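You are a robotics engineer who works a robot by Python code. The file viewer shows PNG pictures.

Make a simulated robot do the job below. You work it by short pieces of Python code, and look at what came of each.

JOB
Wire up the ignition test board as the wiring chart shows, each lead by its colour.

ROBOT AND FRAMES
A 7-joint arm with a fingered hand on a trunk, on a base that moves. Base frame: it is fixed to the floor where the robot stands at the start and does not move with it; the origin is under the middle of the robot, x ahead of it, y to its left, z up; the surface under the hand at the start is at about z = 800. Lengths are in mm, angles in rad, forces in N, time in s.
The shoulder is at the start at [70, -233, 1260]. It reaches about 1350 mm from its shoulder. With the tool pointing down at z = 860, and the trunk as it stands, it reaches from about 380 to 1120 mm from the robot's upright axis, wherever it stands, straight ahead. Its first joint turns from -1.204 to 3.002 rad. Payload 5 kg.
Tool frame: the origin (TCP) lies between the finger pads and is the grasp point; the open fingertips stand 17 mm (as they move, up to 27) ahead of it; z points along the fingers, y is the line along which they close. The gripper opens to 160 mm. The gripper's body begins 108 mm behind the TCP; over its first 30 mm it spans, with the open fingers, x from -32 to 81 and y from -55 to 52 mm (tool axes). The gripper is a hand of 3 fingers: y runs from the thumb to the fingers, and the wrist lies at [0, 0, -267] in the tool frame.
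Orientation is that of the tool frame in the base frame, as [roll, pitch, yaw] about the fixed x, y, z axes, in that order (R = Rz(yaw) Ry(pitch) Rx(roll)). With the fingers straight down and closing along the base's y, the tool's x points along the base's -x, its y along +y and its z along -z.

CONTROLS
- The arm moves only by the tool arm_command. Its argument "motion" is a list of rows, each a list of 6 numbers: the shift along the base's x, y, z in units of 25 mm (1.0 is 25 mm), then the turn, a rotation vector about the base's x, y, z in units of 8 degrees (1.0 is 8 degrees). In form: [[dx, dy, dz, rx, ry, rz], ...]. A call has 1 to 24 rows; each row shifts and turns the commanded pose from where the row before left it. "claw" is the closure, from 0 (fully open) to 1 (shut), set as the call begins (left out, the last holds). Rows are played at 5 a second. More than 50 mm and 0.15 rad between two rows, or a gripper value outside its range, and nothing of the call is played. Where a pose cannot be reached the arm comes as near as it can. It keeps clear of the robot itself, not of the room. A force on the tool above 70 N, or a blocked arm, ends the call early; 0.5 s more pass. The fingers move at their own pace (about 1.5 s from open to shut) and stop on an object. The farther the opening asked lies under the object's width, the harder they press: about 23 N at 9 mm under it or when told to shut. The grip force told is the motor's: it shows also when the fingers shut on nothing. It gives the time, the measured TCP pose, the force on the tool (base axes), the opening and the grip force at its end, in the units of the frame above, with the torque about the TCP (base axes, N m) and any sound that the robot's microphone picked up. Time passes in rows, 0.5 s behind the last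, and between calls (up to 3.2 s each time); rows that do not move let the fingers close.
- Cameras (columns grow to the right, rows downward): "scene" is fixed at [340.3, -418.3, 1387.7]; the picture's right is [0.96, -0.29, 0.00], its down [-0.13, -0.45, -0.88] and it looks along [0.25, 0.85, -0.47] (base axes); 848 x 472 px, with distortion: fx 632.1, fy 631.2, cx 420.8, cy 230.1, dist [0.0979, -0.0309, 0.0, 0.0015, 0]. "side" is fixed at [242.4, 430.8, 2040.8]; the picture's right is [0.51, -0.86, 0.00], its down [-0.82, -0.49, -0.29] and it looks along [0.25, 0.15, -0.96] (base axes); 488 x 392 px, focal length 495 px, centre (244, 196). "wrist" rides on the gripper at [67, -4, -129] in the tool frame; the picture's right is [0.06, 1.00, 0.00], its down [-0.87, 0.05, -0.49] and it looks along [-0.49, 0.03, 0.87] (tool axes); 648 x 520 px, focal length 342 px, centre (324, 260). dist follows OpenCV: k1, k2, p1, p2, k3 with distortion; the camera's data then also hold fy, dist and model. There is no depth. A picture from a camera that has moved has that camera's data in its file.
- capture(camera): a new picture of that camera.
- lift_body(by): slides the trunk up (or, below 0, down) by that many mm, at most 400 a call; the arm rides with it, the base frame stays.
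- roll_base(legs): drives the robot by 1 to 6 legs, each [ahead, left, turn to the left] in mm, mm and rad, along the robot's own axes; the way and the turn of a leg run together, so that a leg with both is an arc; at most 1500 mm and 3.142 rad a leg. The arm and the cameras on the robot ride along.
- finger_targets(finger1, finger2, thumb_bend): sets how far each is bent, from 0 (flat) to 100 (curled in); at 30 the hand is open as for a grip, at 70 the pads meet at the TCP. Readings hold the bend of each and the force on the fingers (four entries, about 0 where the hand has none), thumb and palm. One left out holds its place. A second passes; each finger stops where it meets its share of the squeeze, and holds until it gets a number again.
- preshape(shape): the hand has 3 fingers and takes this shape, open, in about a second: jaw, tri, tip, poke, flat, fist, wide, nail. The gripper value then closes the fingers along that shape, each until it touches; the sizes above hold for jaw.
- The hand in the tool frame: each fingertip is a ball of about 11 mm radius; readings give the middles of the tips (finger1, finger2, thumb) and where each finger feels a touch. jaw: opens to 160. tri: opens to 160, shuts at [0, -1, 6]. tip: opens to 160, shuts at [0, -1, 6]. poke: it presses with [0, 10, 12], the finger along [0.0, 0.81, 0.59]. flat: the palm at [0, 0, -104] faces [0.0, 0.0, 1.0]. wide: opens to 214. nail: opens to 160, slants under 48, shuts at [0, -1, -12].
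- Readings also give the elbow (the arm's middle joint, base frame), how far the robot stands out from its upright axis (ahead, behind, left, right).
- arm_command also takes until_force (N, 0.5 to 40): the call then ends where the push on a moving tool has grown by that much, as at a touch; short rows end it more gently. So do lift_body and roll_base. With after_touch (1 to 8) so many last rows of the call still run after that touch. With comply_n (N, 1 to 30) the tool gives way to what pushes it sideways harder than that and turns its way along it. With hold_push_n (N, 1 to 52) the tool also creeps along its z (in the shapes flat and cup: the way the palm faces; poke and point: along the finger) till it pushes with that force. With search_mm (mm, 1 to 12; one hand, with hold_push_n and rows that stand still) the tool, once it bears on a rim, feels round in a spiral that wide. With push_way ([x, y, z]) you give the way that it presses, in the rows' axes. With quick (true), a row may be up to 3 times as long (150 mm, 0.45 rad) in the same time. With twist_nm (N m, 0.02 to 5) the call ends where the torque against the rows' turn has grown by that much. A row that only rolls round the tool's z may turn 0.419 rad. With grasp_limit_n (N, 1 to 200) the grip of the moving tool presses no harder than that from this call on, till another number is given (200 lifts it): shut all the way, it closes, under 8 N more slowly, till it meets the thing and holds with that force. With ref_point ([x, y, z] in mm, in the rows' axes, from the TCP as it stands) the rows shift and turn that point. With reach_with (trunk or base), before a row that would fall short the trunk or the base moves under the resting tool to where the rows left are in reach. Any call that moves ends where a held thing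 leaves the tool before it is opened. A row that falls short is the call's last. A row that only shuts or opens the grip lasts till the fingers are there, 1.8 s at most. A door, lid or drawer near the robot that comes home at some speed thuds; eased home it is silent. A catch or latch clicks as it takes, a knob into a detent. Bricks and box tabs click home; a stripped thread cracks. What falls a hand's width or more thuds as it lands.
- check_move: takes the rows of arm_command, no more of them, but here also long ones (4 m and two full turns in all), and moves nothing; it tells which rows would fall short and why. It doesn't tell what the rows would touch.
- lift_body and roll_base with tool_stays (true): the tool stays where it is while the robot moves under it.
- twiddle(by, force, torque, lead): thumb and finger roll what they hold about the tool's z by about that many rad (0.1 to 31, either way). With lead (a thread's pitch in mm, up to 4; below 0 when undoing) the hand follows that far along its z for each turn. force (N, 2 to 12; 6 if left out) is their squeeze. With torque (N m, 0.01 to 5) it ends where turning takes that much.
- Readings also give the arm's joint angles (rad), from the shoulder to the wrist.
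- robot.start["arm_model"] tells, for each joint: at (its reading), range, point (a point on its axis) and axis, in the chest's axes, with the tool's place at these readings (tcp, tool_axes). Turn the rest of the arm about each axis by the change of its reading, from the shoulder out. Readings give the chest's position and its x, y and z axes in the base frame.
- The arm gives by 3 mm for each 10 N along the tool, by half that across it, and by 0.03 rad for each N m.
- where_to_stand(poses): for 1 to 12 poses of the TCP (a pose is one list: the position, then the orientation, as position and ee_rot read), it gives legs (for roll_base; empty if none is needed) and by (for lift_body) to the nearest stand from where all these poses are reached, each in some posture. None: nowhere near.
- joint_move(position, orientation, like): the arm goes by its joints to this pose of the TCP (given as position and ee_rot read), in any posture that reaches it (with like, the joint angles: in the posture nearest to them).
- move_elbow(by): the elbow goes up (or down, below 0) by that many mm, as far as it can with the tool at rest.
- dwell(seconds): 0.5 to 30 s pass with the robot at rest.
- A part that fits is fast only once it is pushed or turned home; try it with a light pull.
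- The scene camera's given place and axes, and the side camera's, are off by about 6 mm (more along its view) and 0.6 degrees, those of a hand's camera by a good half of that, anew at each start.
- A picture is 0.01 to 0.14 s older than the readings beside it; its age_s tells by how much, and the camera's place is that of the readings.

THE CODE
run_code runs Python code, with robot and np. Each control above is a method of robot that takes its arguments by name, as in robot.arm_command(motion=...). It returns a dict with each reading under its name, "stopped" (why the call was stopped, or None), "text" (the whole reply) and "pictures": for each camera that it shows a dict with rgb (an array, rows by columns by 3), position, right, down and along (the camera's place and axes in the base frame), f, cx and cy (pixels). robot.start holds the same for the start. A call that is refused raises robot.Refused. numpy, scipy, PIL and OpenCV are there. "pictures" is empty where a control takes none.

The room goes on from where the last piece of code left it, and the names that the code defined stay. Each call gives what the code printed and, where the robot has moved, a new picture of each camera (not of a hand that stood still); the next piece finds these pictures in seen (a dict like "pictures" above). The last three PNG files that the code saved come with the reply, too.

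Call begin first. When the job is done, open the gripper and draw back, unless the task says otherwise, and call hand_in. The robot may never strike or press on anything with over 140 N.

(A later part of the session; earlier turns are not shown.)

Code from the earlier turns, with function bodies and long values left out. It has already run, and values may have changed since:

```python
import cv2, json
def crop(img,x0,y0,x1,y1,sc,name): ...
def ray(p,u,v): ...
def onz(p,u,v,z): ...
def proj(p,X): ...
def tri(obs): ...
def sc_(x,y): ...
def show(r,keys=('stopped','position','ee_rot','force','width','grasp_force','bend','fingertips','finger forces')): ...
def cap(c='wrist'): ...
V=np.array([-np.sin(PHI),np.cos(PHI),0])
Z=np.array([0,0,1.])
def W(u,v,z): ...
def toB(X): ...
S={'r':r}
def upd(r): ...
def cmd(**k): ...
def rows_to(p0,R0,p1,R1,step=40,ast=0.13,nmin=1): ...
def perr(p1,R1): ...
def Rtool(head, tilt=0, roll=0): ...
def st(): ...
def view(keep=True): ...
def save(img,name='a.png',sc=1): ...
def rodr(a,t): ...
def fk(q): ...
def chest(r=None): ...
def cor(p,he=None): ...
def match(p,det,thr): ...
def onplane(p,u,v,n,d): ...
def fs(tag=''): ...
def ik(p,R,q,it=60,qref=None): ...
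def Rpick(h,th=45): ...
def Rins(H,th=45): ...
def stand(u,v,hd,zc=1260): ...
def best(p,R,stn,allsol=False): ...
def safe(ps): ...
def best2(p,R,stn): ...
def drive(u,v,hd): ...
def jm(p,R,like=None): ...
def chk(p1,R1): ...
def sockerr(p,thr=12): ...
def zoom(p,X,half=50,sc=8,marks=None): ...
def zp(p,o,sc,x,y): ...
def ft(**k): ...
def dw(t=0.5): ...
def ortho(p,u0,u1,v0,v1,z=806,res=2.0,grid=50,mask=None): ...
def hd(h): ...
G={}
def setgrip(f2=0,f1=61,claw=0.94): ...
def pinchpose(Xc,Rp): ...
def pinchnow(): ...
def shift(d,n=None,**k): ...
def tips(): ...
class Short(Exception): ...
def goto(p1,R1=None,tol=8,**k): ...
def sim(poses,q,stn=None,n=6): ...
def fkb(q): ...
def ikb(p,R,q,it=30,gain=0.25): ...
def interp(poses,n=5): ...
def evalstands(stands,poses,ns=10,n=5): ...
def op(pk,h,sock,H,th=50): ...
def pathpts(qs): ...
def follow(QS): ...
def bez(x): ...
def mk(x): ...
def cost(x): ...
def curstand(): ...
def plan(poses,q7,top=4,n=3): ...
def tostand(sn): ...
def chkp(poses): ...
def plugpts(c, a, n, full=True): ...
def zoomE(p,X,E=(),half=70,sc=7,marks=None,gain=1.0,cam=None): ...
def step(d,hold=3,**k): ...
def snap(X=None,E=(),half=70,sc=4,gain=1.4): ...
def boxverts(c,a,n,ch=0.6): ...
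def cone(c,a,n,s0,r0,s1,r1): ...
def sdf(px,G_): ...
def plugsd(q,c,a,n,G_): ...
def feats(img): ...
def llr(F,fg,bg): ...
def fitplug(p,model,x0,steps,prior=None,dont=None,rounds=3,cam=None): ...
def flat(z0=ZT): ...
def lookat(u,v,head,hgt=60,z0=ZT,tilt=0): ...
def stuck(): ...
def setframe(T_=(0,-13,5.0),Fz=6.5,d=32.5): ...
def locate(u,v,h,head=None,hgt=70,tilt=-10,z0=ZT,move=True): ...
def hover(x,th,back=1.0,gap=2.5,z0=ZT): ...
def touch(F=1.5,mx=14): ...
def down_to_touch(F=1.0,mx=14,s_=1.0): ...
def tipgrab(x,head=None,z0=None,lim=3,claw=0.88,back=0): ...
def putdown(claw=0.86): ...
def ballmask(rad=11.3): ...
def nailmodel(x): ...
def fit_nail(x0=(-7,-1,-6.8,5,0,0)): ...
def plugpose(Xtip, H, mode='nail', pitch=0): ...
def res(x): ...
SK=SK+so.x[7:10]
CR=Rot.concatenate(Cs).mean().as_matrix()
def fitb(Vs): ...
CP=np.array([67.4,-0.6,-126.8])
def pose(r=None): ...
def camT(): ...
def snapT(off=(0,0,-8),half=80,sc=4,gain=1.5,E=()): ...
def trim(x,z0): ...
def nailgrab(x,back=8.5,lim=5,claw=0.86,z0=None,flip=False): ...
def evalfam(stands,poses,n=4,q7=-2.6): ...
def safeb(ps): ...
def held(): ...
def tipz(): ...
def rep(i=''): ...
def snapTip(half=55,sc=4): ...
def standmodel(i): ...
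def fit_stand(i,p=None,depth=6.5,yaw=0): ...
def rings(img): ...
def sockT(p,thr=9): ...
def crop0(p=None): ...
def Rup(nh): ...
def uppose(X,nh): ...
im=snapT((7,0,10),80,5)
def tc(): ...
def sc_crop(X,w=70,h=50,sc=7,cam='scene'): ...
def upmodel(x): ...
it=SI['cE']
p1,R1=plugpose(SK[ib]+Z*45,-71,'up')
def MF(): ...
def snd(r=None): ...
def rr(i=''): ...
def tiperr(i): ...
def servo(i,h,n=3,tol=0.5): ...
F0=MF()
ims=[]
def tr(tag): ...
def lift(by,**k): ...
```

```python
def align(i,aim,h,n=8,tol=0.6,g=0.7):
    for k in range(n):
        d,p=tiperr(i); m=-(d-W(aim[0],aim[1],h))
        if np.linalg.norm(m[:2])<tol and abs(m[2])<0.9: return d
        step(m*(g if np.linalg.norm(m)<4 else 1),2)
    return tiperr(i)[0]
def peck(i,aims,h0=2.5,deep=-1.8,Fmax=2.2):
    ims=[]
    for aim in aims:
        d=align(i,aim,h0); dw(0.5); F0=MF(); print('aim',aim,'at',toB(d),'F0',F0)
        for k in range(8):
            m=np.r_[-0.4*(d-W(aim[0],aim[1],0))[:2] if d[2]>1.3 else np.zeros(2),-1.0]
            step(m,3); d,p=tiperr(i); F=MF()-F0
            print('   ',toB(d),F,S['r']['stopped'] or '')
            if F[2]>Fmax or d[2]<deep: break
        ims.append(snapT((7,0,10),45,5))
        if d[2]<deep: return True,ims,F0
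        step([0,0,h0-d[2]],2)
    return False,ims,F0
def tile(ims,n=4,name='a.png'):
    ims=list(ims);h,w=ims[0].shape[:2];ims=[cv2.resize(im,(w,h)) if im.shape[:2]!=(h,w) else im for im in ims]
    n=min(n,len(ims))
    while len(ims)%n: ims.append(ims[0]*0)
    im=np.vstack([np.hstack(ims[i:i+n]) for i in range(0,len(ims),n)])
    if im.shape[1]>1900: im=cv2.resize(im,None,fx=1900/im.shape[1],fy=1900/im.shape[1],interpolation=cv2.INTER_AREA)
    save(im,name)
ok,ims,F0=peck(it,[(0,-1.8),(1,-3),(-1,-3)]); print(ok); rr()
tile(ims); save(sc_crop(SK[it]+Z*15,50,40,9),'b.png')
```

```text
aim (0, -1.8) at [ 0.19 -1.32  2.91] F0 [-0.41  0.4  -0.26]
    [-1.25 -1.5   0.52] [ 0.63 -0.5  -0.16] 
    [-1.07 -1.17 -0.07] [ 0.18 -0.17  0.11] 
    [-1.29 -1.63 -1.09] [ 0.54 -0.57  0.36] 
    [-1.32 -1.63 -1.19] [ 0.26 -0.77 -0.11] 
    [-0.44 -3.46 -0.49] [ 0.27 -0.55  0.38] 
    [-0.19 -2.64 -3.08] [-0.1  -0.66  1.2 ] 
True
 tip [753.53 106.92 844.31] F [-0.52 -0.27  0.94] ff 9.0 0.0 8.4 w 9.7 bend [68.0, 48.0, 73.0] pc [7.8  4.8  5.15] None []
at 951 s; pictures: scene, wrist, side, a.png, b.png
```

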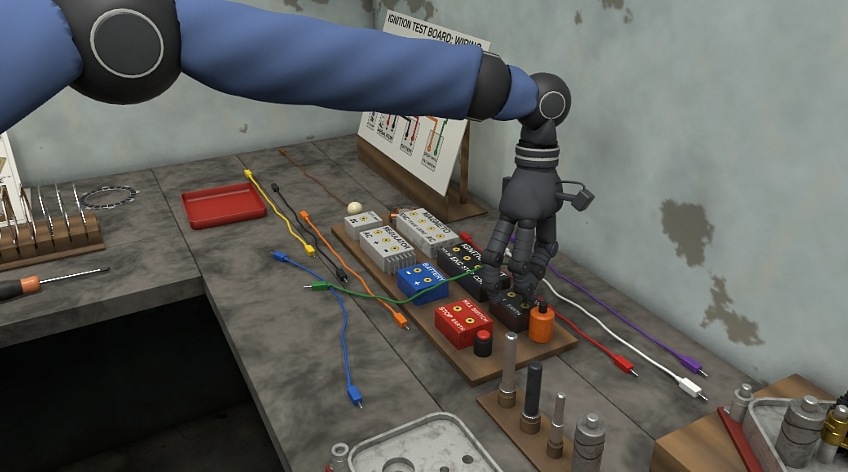

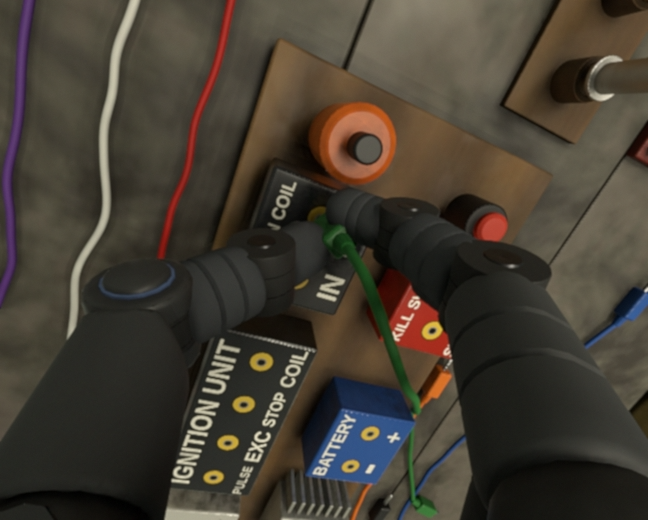

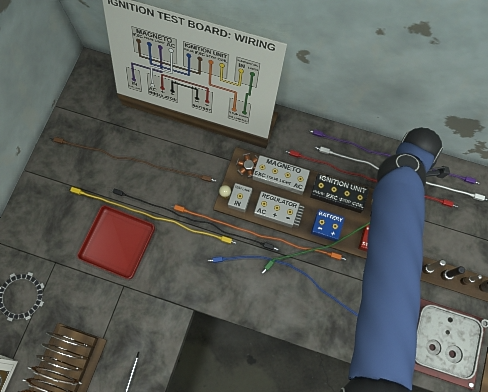

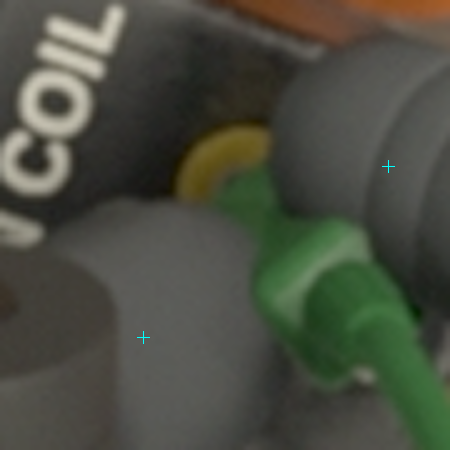

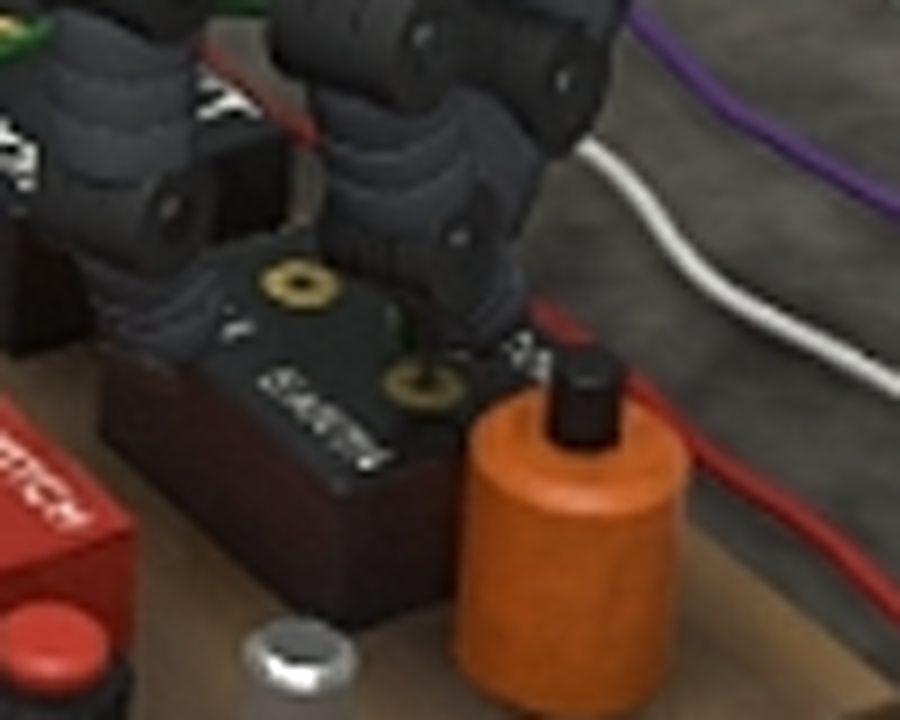

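```python
ims=[]
for k in range(12):
    d,p=tiperr(it); m=np.r_[-0.4*(d-W(-0.5,-1.8,0))[:2],-1.5]
    step(m,3); s_=snd(); d,p=tiperr(it); F=MF()-F0
    print(k,toB(d),F,S['r']['finger forces'],S['r']['width'],tc(),S['r']['stopped'] or '',s_)
    ims.append(snapT((7,0,10),45,5))
    if F[2]>13 or S['r']['stopped'] or d[2]<-15: break
tile(ims); save(sc_crop(SK[it]+Z*15,50,40,9),'b.png'); print(S['r']['text'])
```

```text
0 [-0.81 -2.45 -3.37] [-0.29 -0.31  1.48] [8.9, 0.1, 0.0, 0.0, 8.7, 0.0] 9.7 [8.65 5.15 5.05]  []
1 [-0.64 -2.42 -4.67] [ 0.3  -0.68  4.21] [9.1, 0.1, 0.0, 0.1, 8.9, 0.0] 9.7 [9.1  4.65 4.8 ]  []
2 [-0.36 -2.54 -4.76] [ 0.04 -0.56  5.13] [9.3, 0.0, 0.0, 0.0, 9.0, 0.0] 9.7 [8.35 5.4  4.85]  []
3 [ 0.1  -2.01 -6.96] [ 0.13 -1.45  3.01] [9.0, 0.1, 0.0, 0.1, 8.7, 0.1] 9.7 [8.   5.55 5.9 ]  []
4 [-0.17 -1.94 -7.36] [ 2.08 -0.39  5.74] [9.2, 0.0, 0.0, 0.0, 10.1, 0.0] 9.6 [9.05 5.3  5.4 ]  []
5 [-0.07 -2.01 -7.96] [2.11 0.1  7.7 ] [9.4, 0.1, 0.1, 0.0, 11.0, 0.0] 9.5 [8.45 5.8  4.95]  []
6 [ -0.98  -1.32 -11.1 ] [-0.63 -0.87  6.7 ] [6.2, 0.0, 0.0, 0.0, 4.3, 0.0] 12.2 [ 5.35 -2.2  11.45] stopped in row 4: the held thing left the tool; the commanded pose is now the measured one []
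time: 957.3
position: [712.4, 276.3, 868.4]
ee_rot: [2.997, -0.098, -1.019]
force: [0.3, -2.4, 2.3]
mean force: [-0.92, -0.68, 6.44]
wrist_torque: [-0.06, -0.03, -0.02]
width: 12.2
grasp_force: 5.4
shape: fingers
bend: [71.0, 48.0, 70.0]
finger forces: [6.2, 0.0, 0.0, 0.0, 4.3, 0.0]
fingertips: [[14.8, 7.7, 6.2], [-15.0, 55.4, 5.4], [0.4, -15.1, 7.8]]
touch: [[10.0, 4.1, 11.4], -, [0.7, -8.5, 11.5]]
joint angles: [0.248, 1.901, -1.874, 0.658, -0.374, 1.323, -0.611]
elbow: [239.8, 210.7, 1274.0]
joints allow a turn about the tool's z of: [4.189, -3.491]
trunk travel left (down, up): [-524.0, 416.0]
robot x, y, heading: [-470.4, -105.7, 1.958]
stands out: [280.0, 280.0, 280.0, 1334.0]
chest position: [-462.2, -104.0, 1134.0]
chest axes: [[-0.3815, 0.9244, 0.0002], [-0.9243, -0.3815, 0.0074], [0.0069, 0.0026, 1.0]]
stopped in row 4: the held thing left the tool; the commanded pose is now the measured one
at 958 s; pictures: scene, wrist, side, a.png, b.png
```

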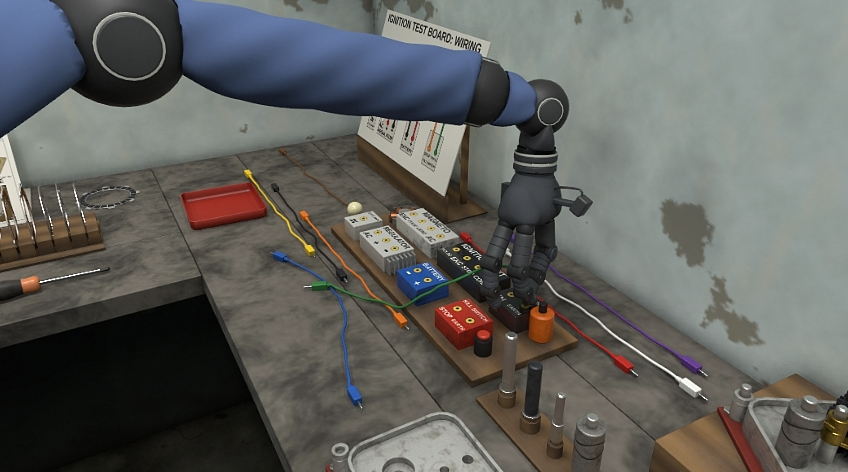

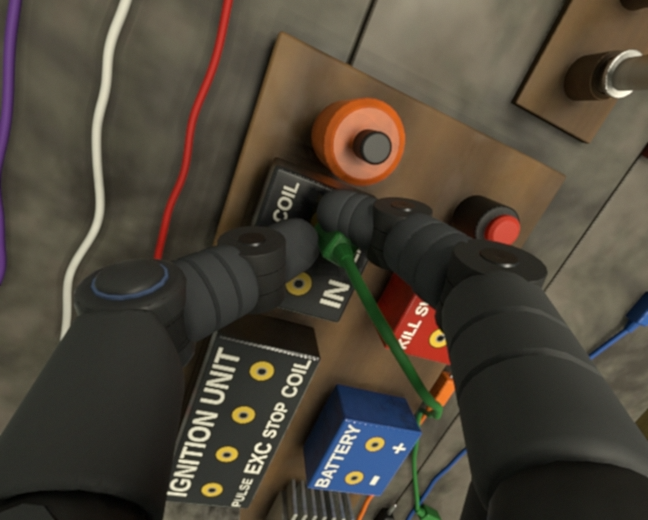

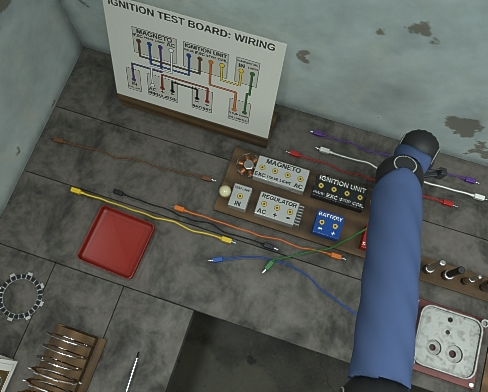

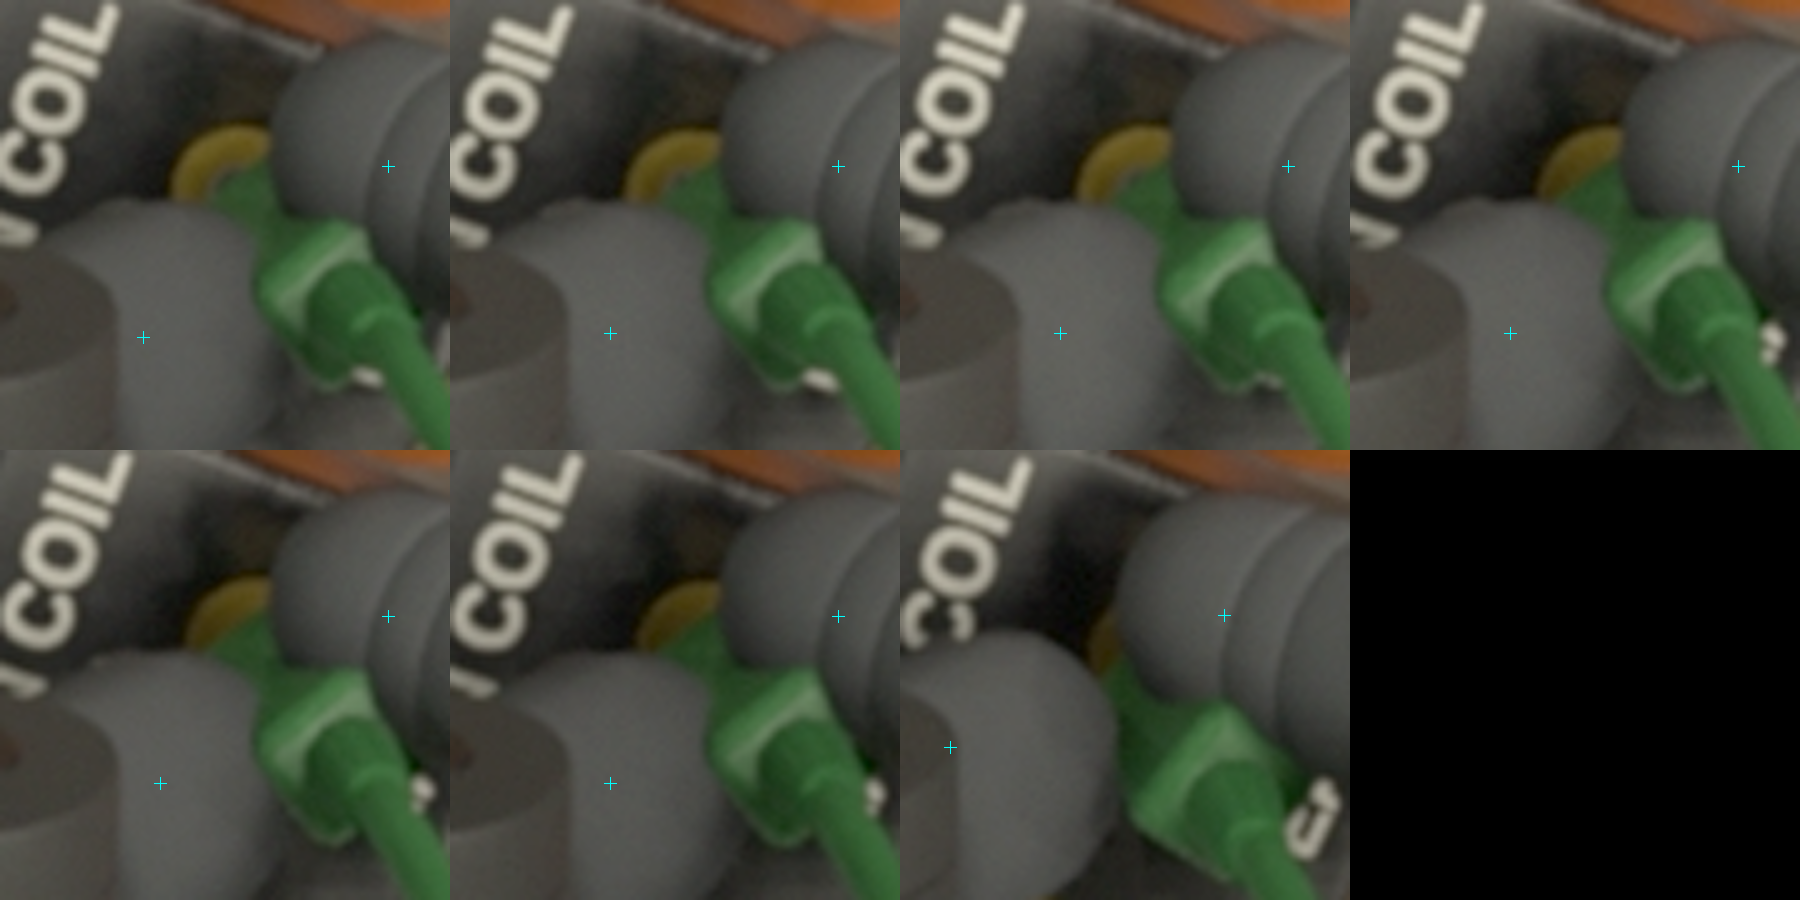

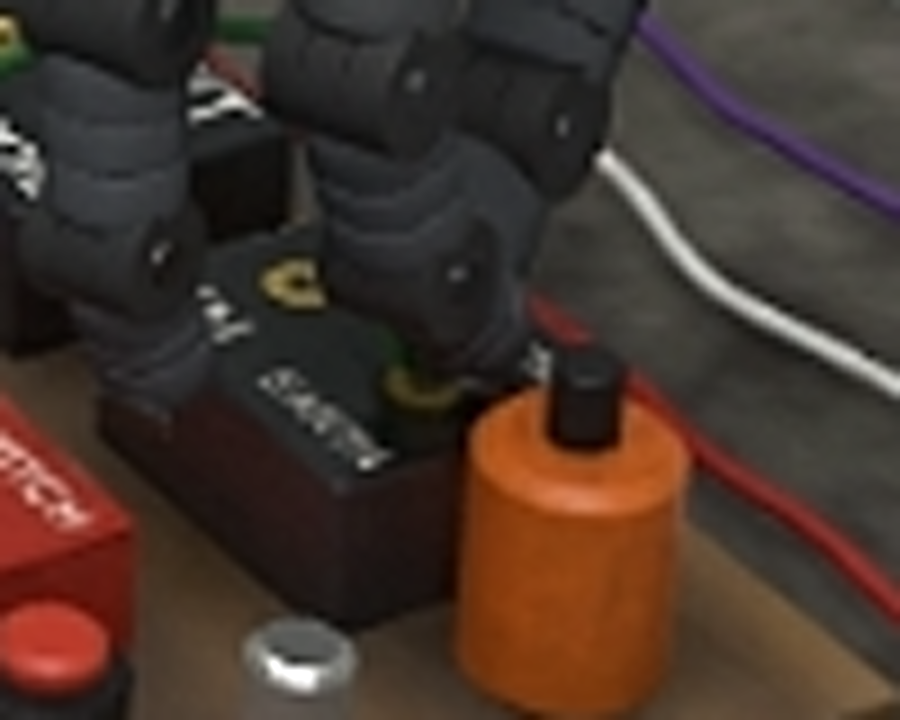

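```python
step([0,0,1.5],1)
ft(finger1=61,thumb_bend=61); fs(); dw(0.5); fs()
step([0,0,15],1); step([0,0,20],1); rr()
ft(finger1=45,thumb_bend=45,finger2=45)
# look from low angle
def lookplug(i,head,tilt,dist=150,h=15):
    R=Rtool(head,tilt);X=SK[i]+Z*h;d=R@(CR@np.array([0,(110-260)/342,1]));d/=np.linalg.norm(d)
    return X-d*dist-R@CP,R
p1,R1=lookplug(it,-71,-35,190); print(toB(p1),chkp([(p1,R1)]))
save(sc_crop(SK[it]+Z*15,50,40,9),'b.png')
x,im=fit_stand(it,depth=9,yaw=-130); save(im,'a.png')
```

```text
[62.0, 48.0, 61.0] [[15.2, 28.4, 5.8], [-15.0, 55.4, 5.4], [0.6, -27.9, 3.8]] [0.0, 0.0, 0.1, 0.1, 0.1, 0.0] 42.6 0.1
 [61.0, 48.0, 61.0] [[15.2, 28.4, 5.8], [-15.0, 55.4, 5.4], [0.1, -29.1, 5.5]] [0.0, 0.0, 0.1, 0.0, 0.1, 0.0] 44.5 0.0
Traceback (most recent call last):
  File "code94", line 3, in <module>
    step([0,0,15],1); step([0,0,20],1); rr()
                                        ~~^^
  File "code88", line 4, in rr
    r=S['r'];tp,tR=pose();c=tc()
                            ~~^^
  File "code84", line 2, in tc
    t=S['r']['touch']
      ~~~~~~^^^^^^^^^
KeyError: 'touch'
at 962 s; pictures: scene, wrist, side
```

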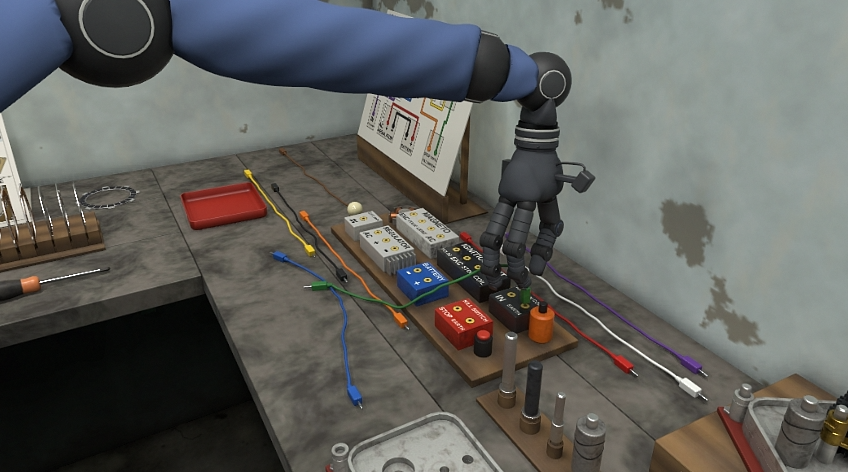

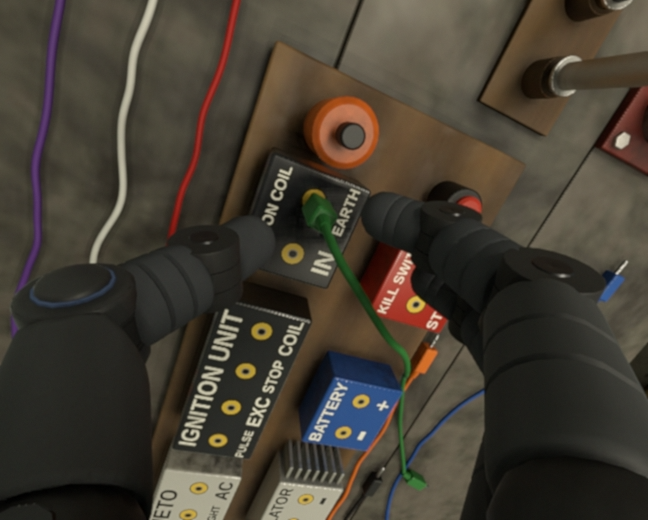

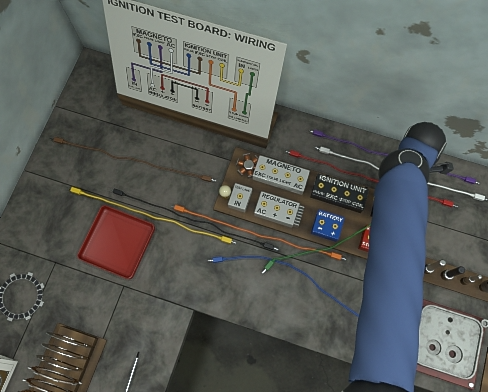

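```python
def tc():
    t=S['r'].get('touch')
    if not t or t[0] is None or t[2] is None: return None
    return ((np.array(t[0])+np.array(t[2]))/2)
ft(finger1=40,thumb_bend=40,finger2=40)
save(sc_crop(SK[it]+Z*15,50,40,9),'b.png')
x,im=fit_stand(it,depth=9,yaw=-130)
R1=Rtool(-110,-25); p1=SK[it]+Z*85+hd(-110)*25
print(chkp([(p1,R1)])); goto(p1,R1); st()
x2,im2=fit_stand(it,depth=9,yaw=x[3]); tile([im,im2])
```

```text
[   0.47    0.03    4.9  -189.2    -0.31    0.07] 1.0 0.02
[  0.5   -0.     4.3  -99.39  -0.05  -0.22] 1.0 0.02
[  0.47   0.     4.26 -99.23   0.14  -0.3 ] 1.0 0.02
True
tcpB [742.85  87.07 933.9 ] zB [0.14, 0.4, -0.91] xB [-0.31, -0.85, -0.42] F [-0.5, 0.0, -0.7] w 128.4 g 0.0 q [0.923, 2.304, -1.754, 1.005, -0.616, 0.908, -0.25] elb [ 221.99  -94.87 1338.9 ] None
[   1.13   -0.67    6.72 -208.27   -1.48    2.42] 0.99 0.02
[   0.44   -0.28    7.01 -188.04   -0.17    1.95] 1.0 0.01
[   0.53   -0.49    7.1  -184.9    -0.05    2.6 ] 0.99 0.01
at 966 s; pictures: scene, wrist, side, b.png, a.png
```

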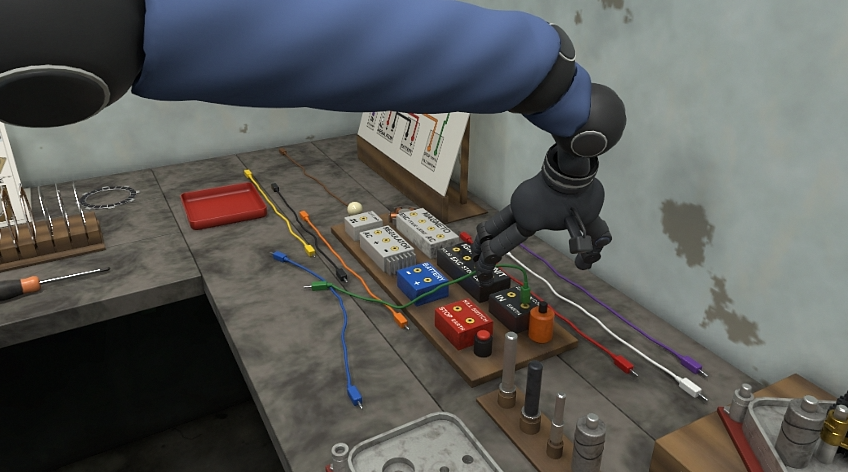

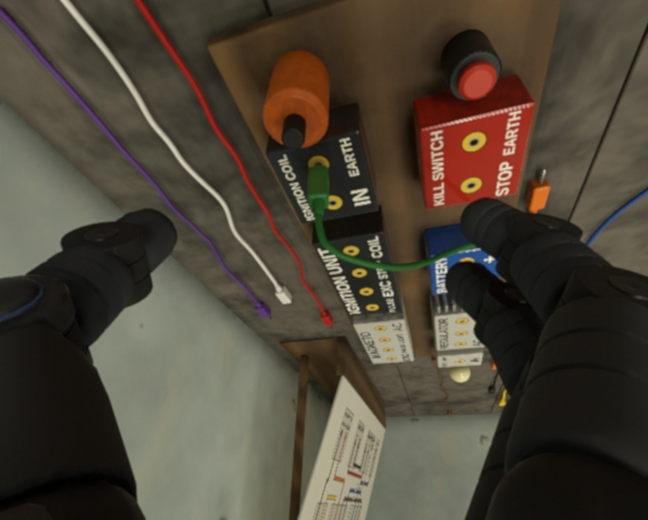

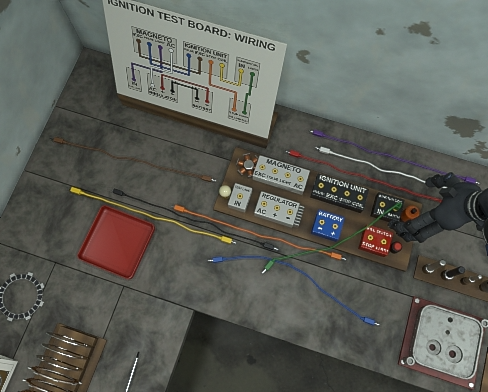

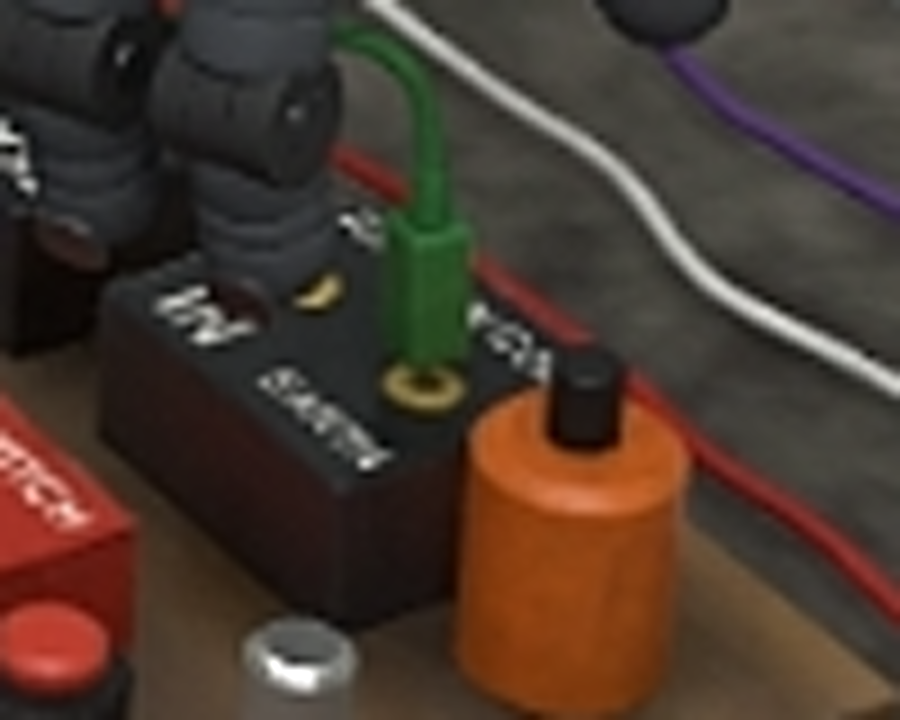

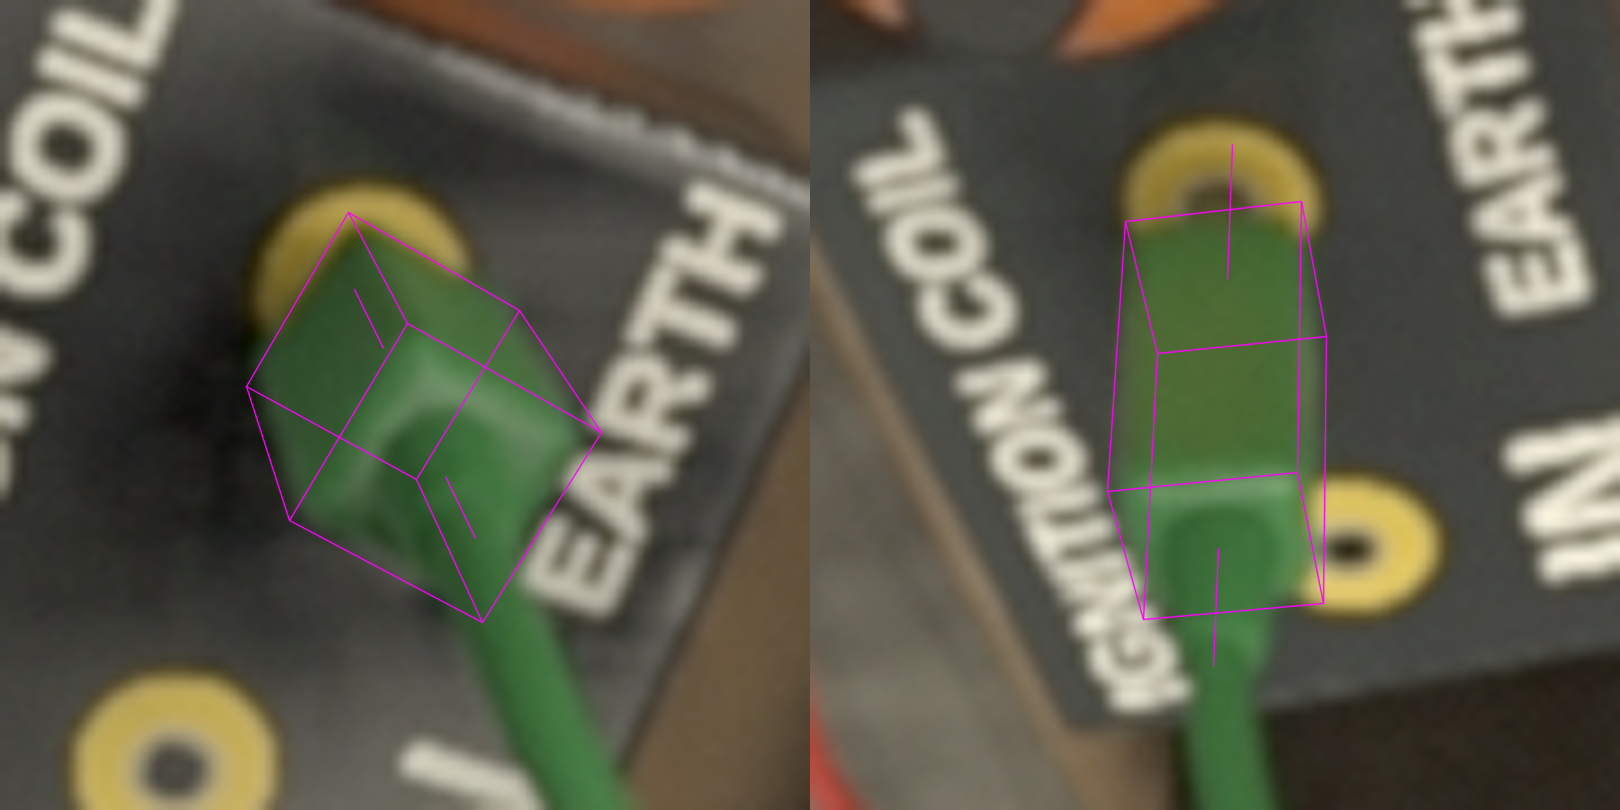

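```python
print(G['pc'],G['Rp'])
PC=np.array([7.5,-0.7,5.4])
def pcerr(i):
    p=view(False);e,nn=sockT(p);tp,tR=pose()
    return tp+tR@PC-(SK[i]+e)
def alignpc(i,h,aim=(0,0),n=8,tol=0.7):
    for k in range(n):
        d=pcerr(i); m=-(d-W(aim[0],aim[1],h))
        if np.linalg.norm(m[:2])<tol and abs(m[2])<1.2: break
        step(m*(0.7 if np.linalg.norm(m)<4 else 1),2)
    return d
R1=Rtool(-75,0)
goto(SK[it]+Z*95-R1@PC,R1); ft(finger1=58,thumb_bend=58,finger2=48)
goto(SK[it]+Z*44-R1@PC,R1,step=12); d=alignpc(it,42); print(toB(d)); st()
ims=[snapT((7,0,10),60,5)]
for b in (65,69,71):
    ft(finger1=b,thumb_bend=b); dw(0.5); fs(); print(MF(),S['r'].get('touch')); ims.append(snapT((7,0,10),60,5))
tile(ims,2); save(sc_crop(SK[it]+Z*20,50,40,9),'b.png')
```

```text
[ 7.5  -0.65  5.4 ] [[ 0.88  0.48 -0.03]
 [-0.48  0.88 -0.05]
 [ 0.    0.06  1.  ]]
[ 0.21  0.01 42.81]
tcpB [750.57 117.32 895.6 ] zB [-0.0, -0.0, -1.0] xB [0.26, -0.97, 0.0] F [-0.2, -0.2, 0.4] w 61.8 g 0.1 q [0.412, 2.056, -1.824, 0.852, -0.438, 1.127, -0.607] elb [ 259.68   98.65 1339.8 ] None
 [65.0, 48.0, 65.0] [[15.7, 20.4, 5.6], [-15.5, 55.0, 5.9], [0.0, -21.9, 5.3]] [0.0, 0.0, 0.1, 0.0, 0.0, 0.0] 30.6 0.1
[-0.07  0.25 -0.13] None
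 [69.0, 48.0, 68.0] [[14.9, 12.7, 6.4], [-15.5, 55.0, 5.9], [0.3, -14.4, 4.6]] [0.0, 0.1, 0.1, 0.0, 0.0, 0.0] 16.3 0.0
[-0.1  -0.14 -0.04] None
 [71.0, 48.0, 70.0] [[15.2, 8.4, 5.3], [-15.5, 55.0, 5.9], [0.0, -10.4, 4.4]] [6.7, 0.0, 0.1, 0.1, 4.0, 0.0] 8.9 5.6
[ 0.3  -1.27 -0.18] [[8.6, 4.8, 17.0], None, [2.6, -1.1, 7.7]]
at 977 s; pictures: scene, wrist, side, a.png, b.png
```

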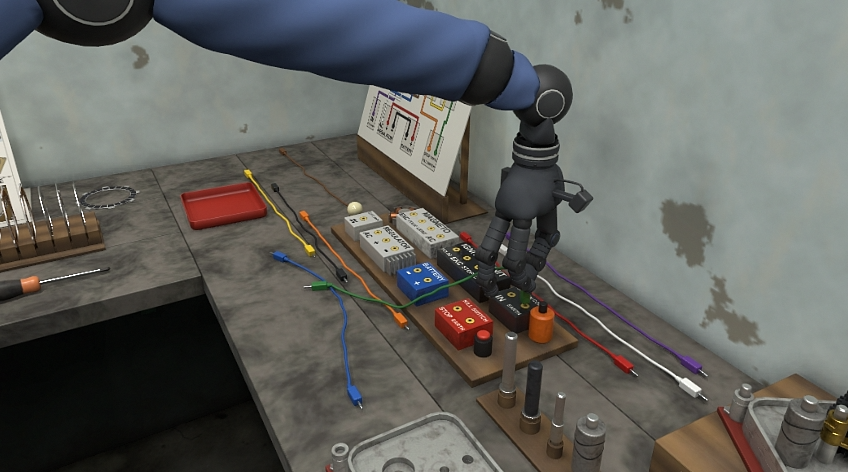

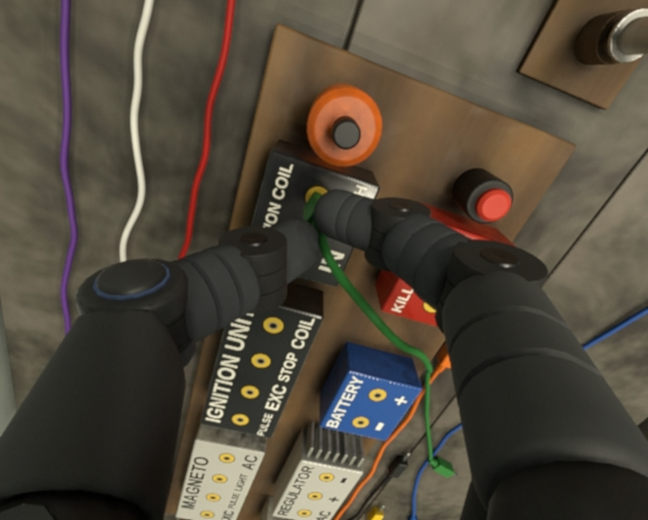

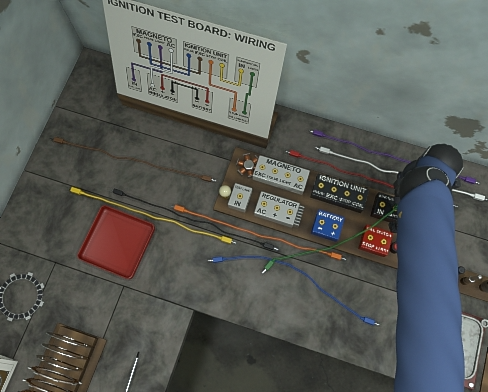

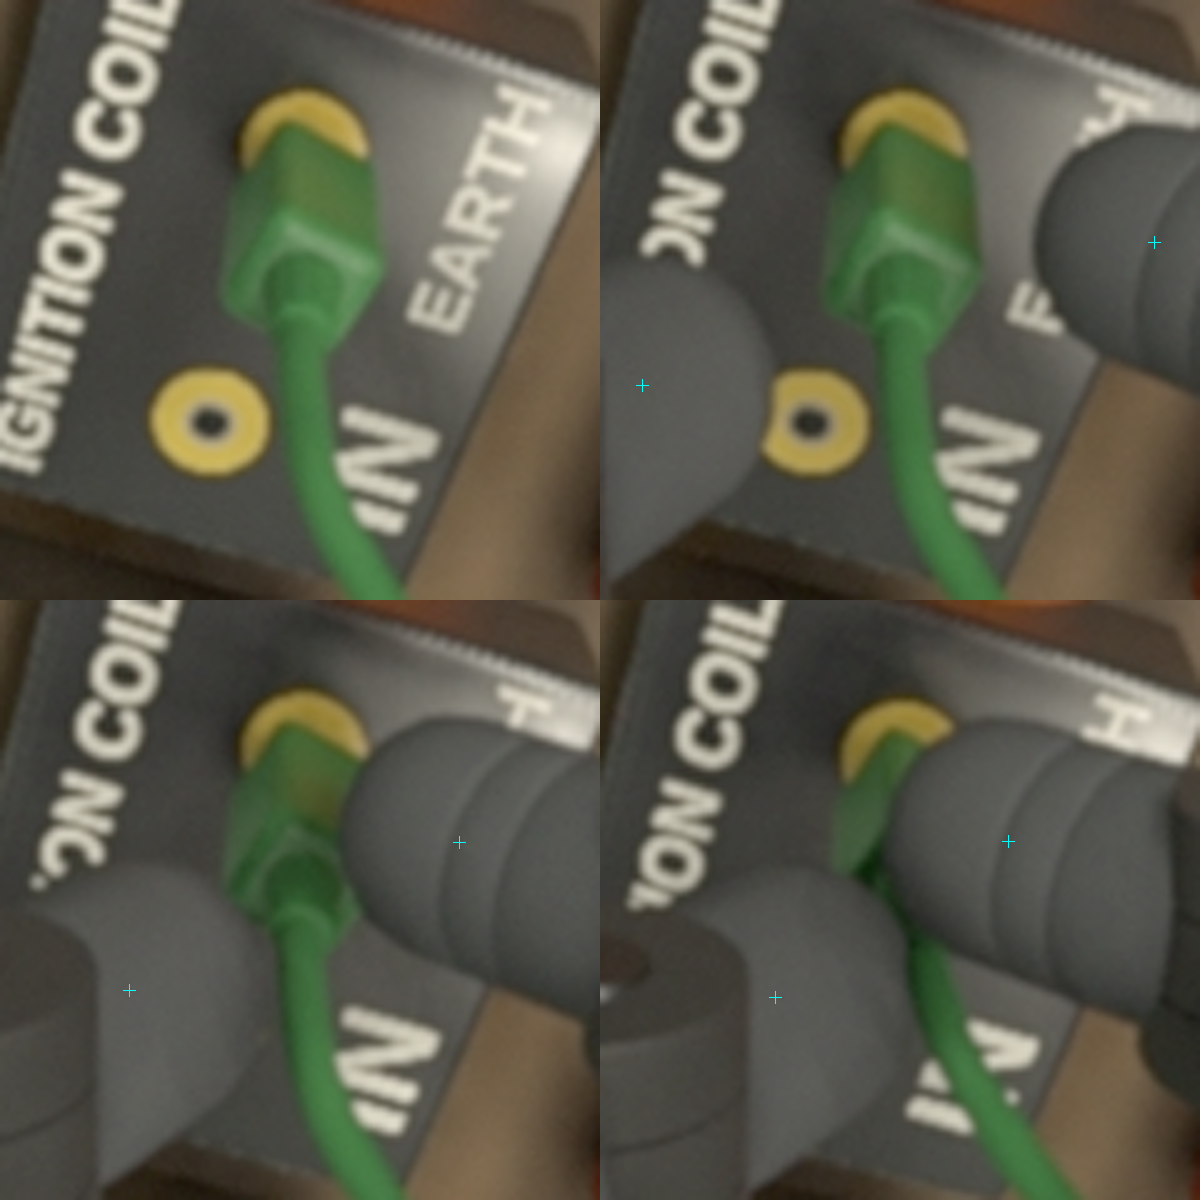

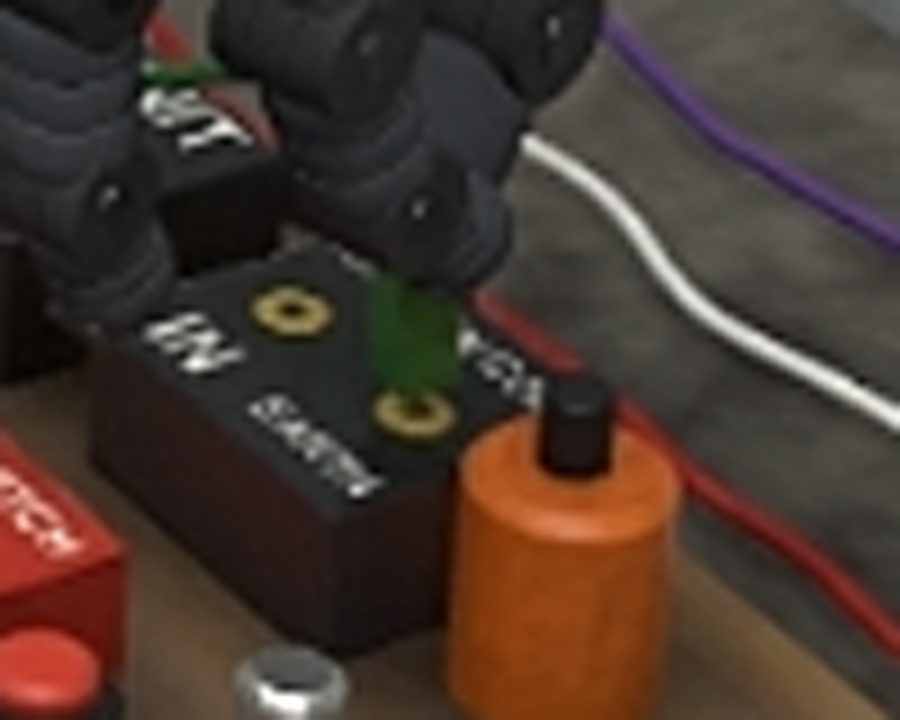

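```python
dw(0.5);F0=np.zeros(3);ims=[];ims2=[]
for k in range(14):
    d=pcerr(it); m=np.r_[-0.4*d[:2],-1.5]
    step(m,3); s_=snd(); d=pcerr(it); F=MF()-F0
    print(k,toB(d),F,S['r']['finger forces'],S['r']['width'],S['r'].get('touch'),S['r']['stopped'] or '',s_)
    ims.append(snapT((7,0,10),45,5)); ims2.append(sc_crop(SK[it]+Z*15,25,25,9))
    if F[2]>25 or np.hypot(*F[:2])>7 or d[2]<25: break
tile(ims); tile(ims2,4,'b.png')
```

```text
0 [ 0.29 -0.76 41.22] [-0.21 -1.21  2.11] [2.1, 0.0, 0.0, 0.0, 1.6, 0.0] 9.9 [[9.3, 6.8, 15.0], None, [4.4, -1.1, 5.7]]  []
1 [ 0.47 -1.04 40.32] [ 0.43 -0.51  1.75] [3.2, 0.0, 0.0, 0.0, 2.4, 0.1] 9.9 [[9.2, 6.2, 14.6], None, [2.4, -1.6, 5.5]]  []
2 [ 0.86 -0.02 40.22] [ 0.65 -1.03  3.99] [3.0, 0.0, 0.1, 0.1, 4.0, 0.1] 9.0 [[8.2, 5.8, 14.8], None, [2.5, -2.5, 9.3]]  []
3 [ 1.13 -2.02 38.02] [1.39 0.3  4.9 ] [1.2, 0.1, 0.0, 0.1, 5.1, 0.0] 9.6 [[8.1, 4.8, 11.9], None, [2.6, -4.7, 9.9]]  []
4 [ 0.8  -1.12 39.32] [ 1.8  -0.65  7.8 ] [4.5, 0.0, 0.0, 0.0, 7.7, 0.0] 8.8 [[9.4, 5.3, 15.2], None, [2.2, -4.8, 11.1]]  []
5 [ 0.78 -0.57 38.84] [ 2.02 -1.41 11.15] [5.8, 0.1, 0.1, 0.0, 9.2, 0.0] 8.8 [[10.0, 6.2, 15.5], None, [3.2, -5.1, 11.8]]  []
6 [ 0.93  0.2  37.04] [ 2.74 -1.57 11.04] [5.5, 0.0, 0.0, 0.1, 10.2, 0.0] 9.5 [[8.9, 6.3, 14.8], None, [2.6, -5.1, 10.9]]  []
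7 [ 0.66 -0.38 37.04] [ 3.01 -0.72 13.  ] [4.9, 0.0, 0.0, 0.1, 11.8, 0.1] 9.4 [[8.5, 5.8, 14.8], None, [2.9, -6.3, 11.5]]  []
8 [-0.11 -0.32 37.44] [ 4.08 -0.73 15.55] [6.5, 0.1, 0.1, 0.1, 16.2, 0.0] 8.9 [[8.7, 4.4, 16.5], None, [2.6, -5.6, 12.0]]  []
9 [ 0.5  -1.04 35.75] [ 5.18 -0.57 15.99] [3.4, 0.0, 0.1, 0.0, 14.8, 0.0] 9.8 [[9.6, 6.4, 11.6], None, [3.7, -5.9, 9.4]]  []
10 [ 0.2  -1.17 32.74] [ 5.08 -0.68 18.31] [5.3, 0.1, 0.1, 0.1, 15.4, 0.0] 9.8 [[8.6, 4.2, 15.7], None, [4.0, -8.8, 11.8]]  ['heard: snap']
11 [ 0.78  0.45 30.27] [ 4.94 -3.12 13.49] [8.1, 0.1, 0.0, 0.0, 11.7, 0.0] 9.9 [[10.2, 7.3, 13.0], None, [3.8, -5.1, 9.9]]  []
12 [ 0.11  0.78 30.37] [ 7.65 -2.33 14.32] [7.5, 0.1, 0.0, 0.0, 13.1, 0.1] 9.7 [[10.3, 6.1, 13.4], None, [4.6, -4.6, 10.2]]  []
at 994 s; pictures: scene, wrist, side, a.png, b.png
```

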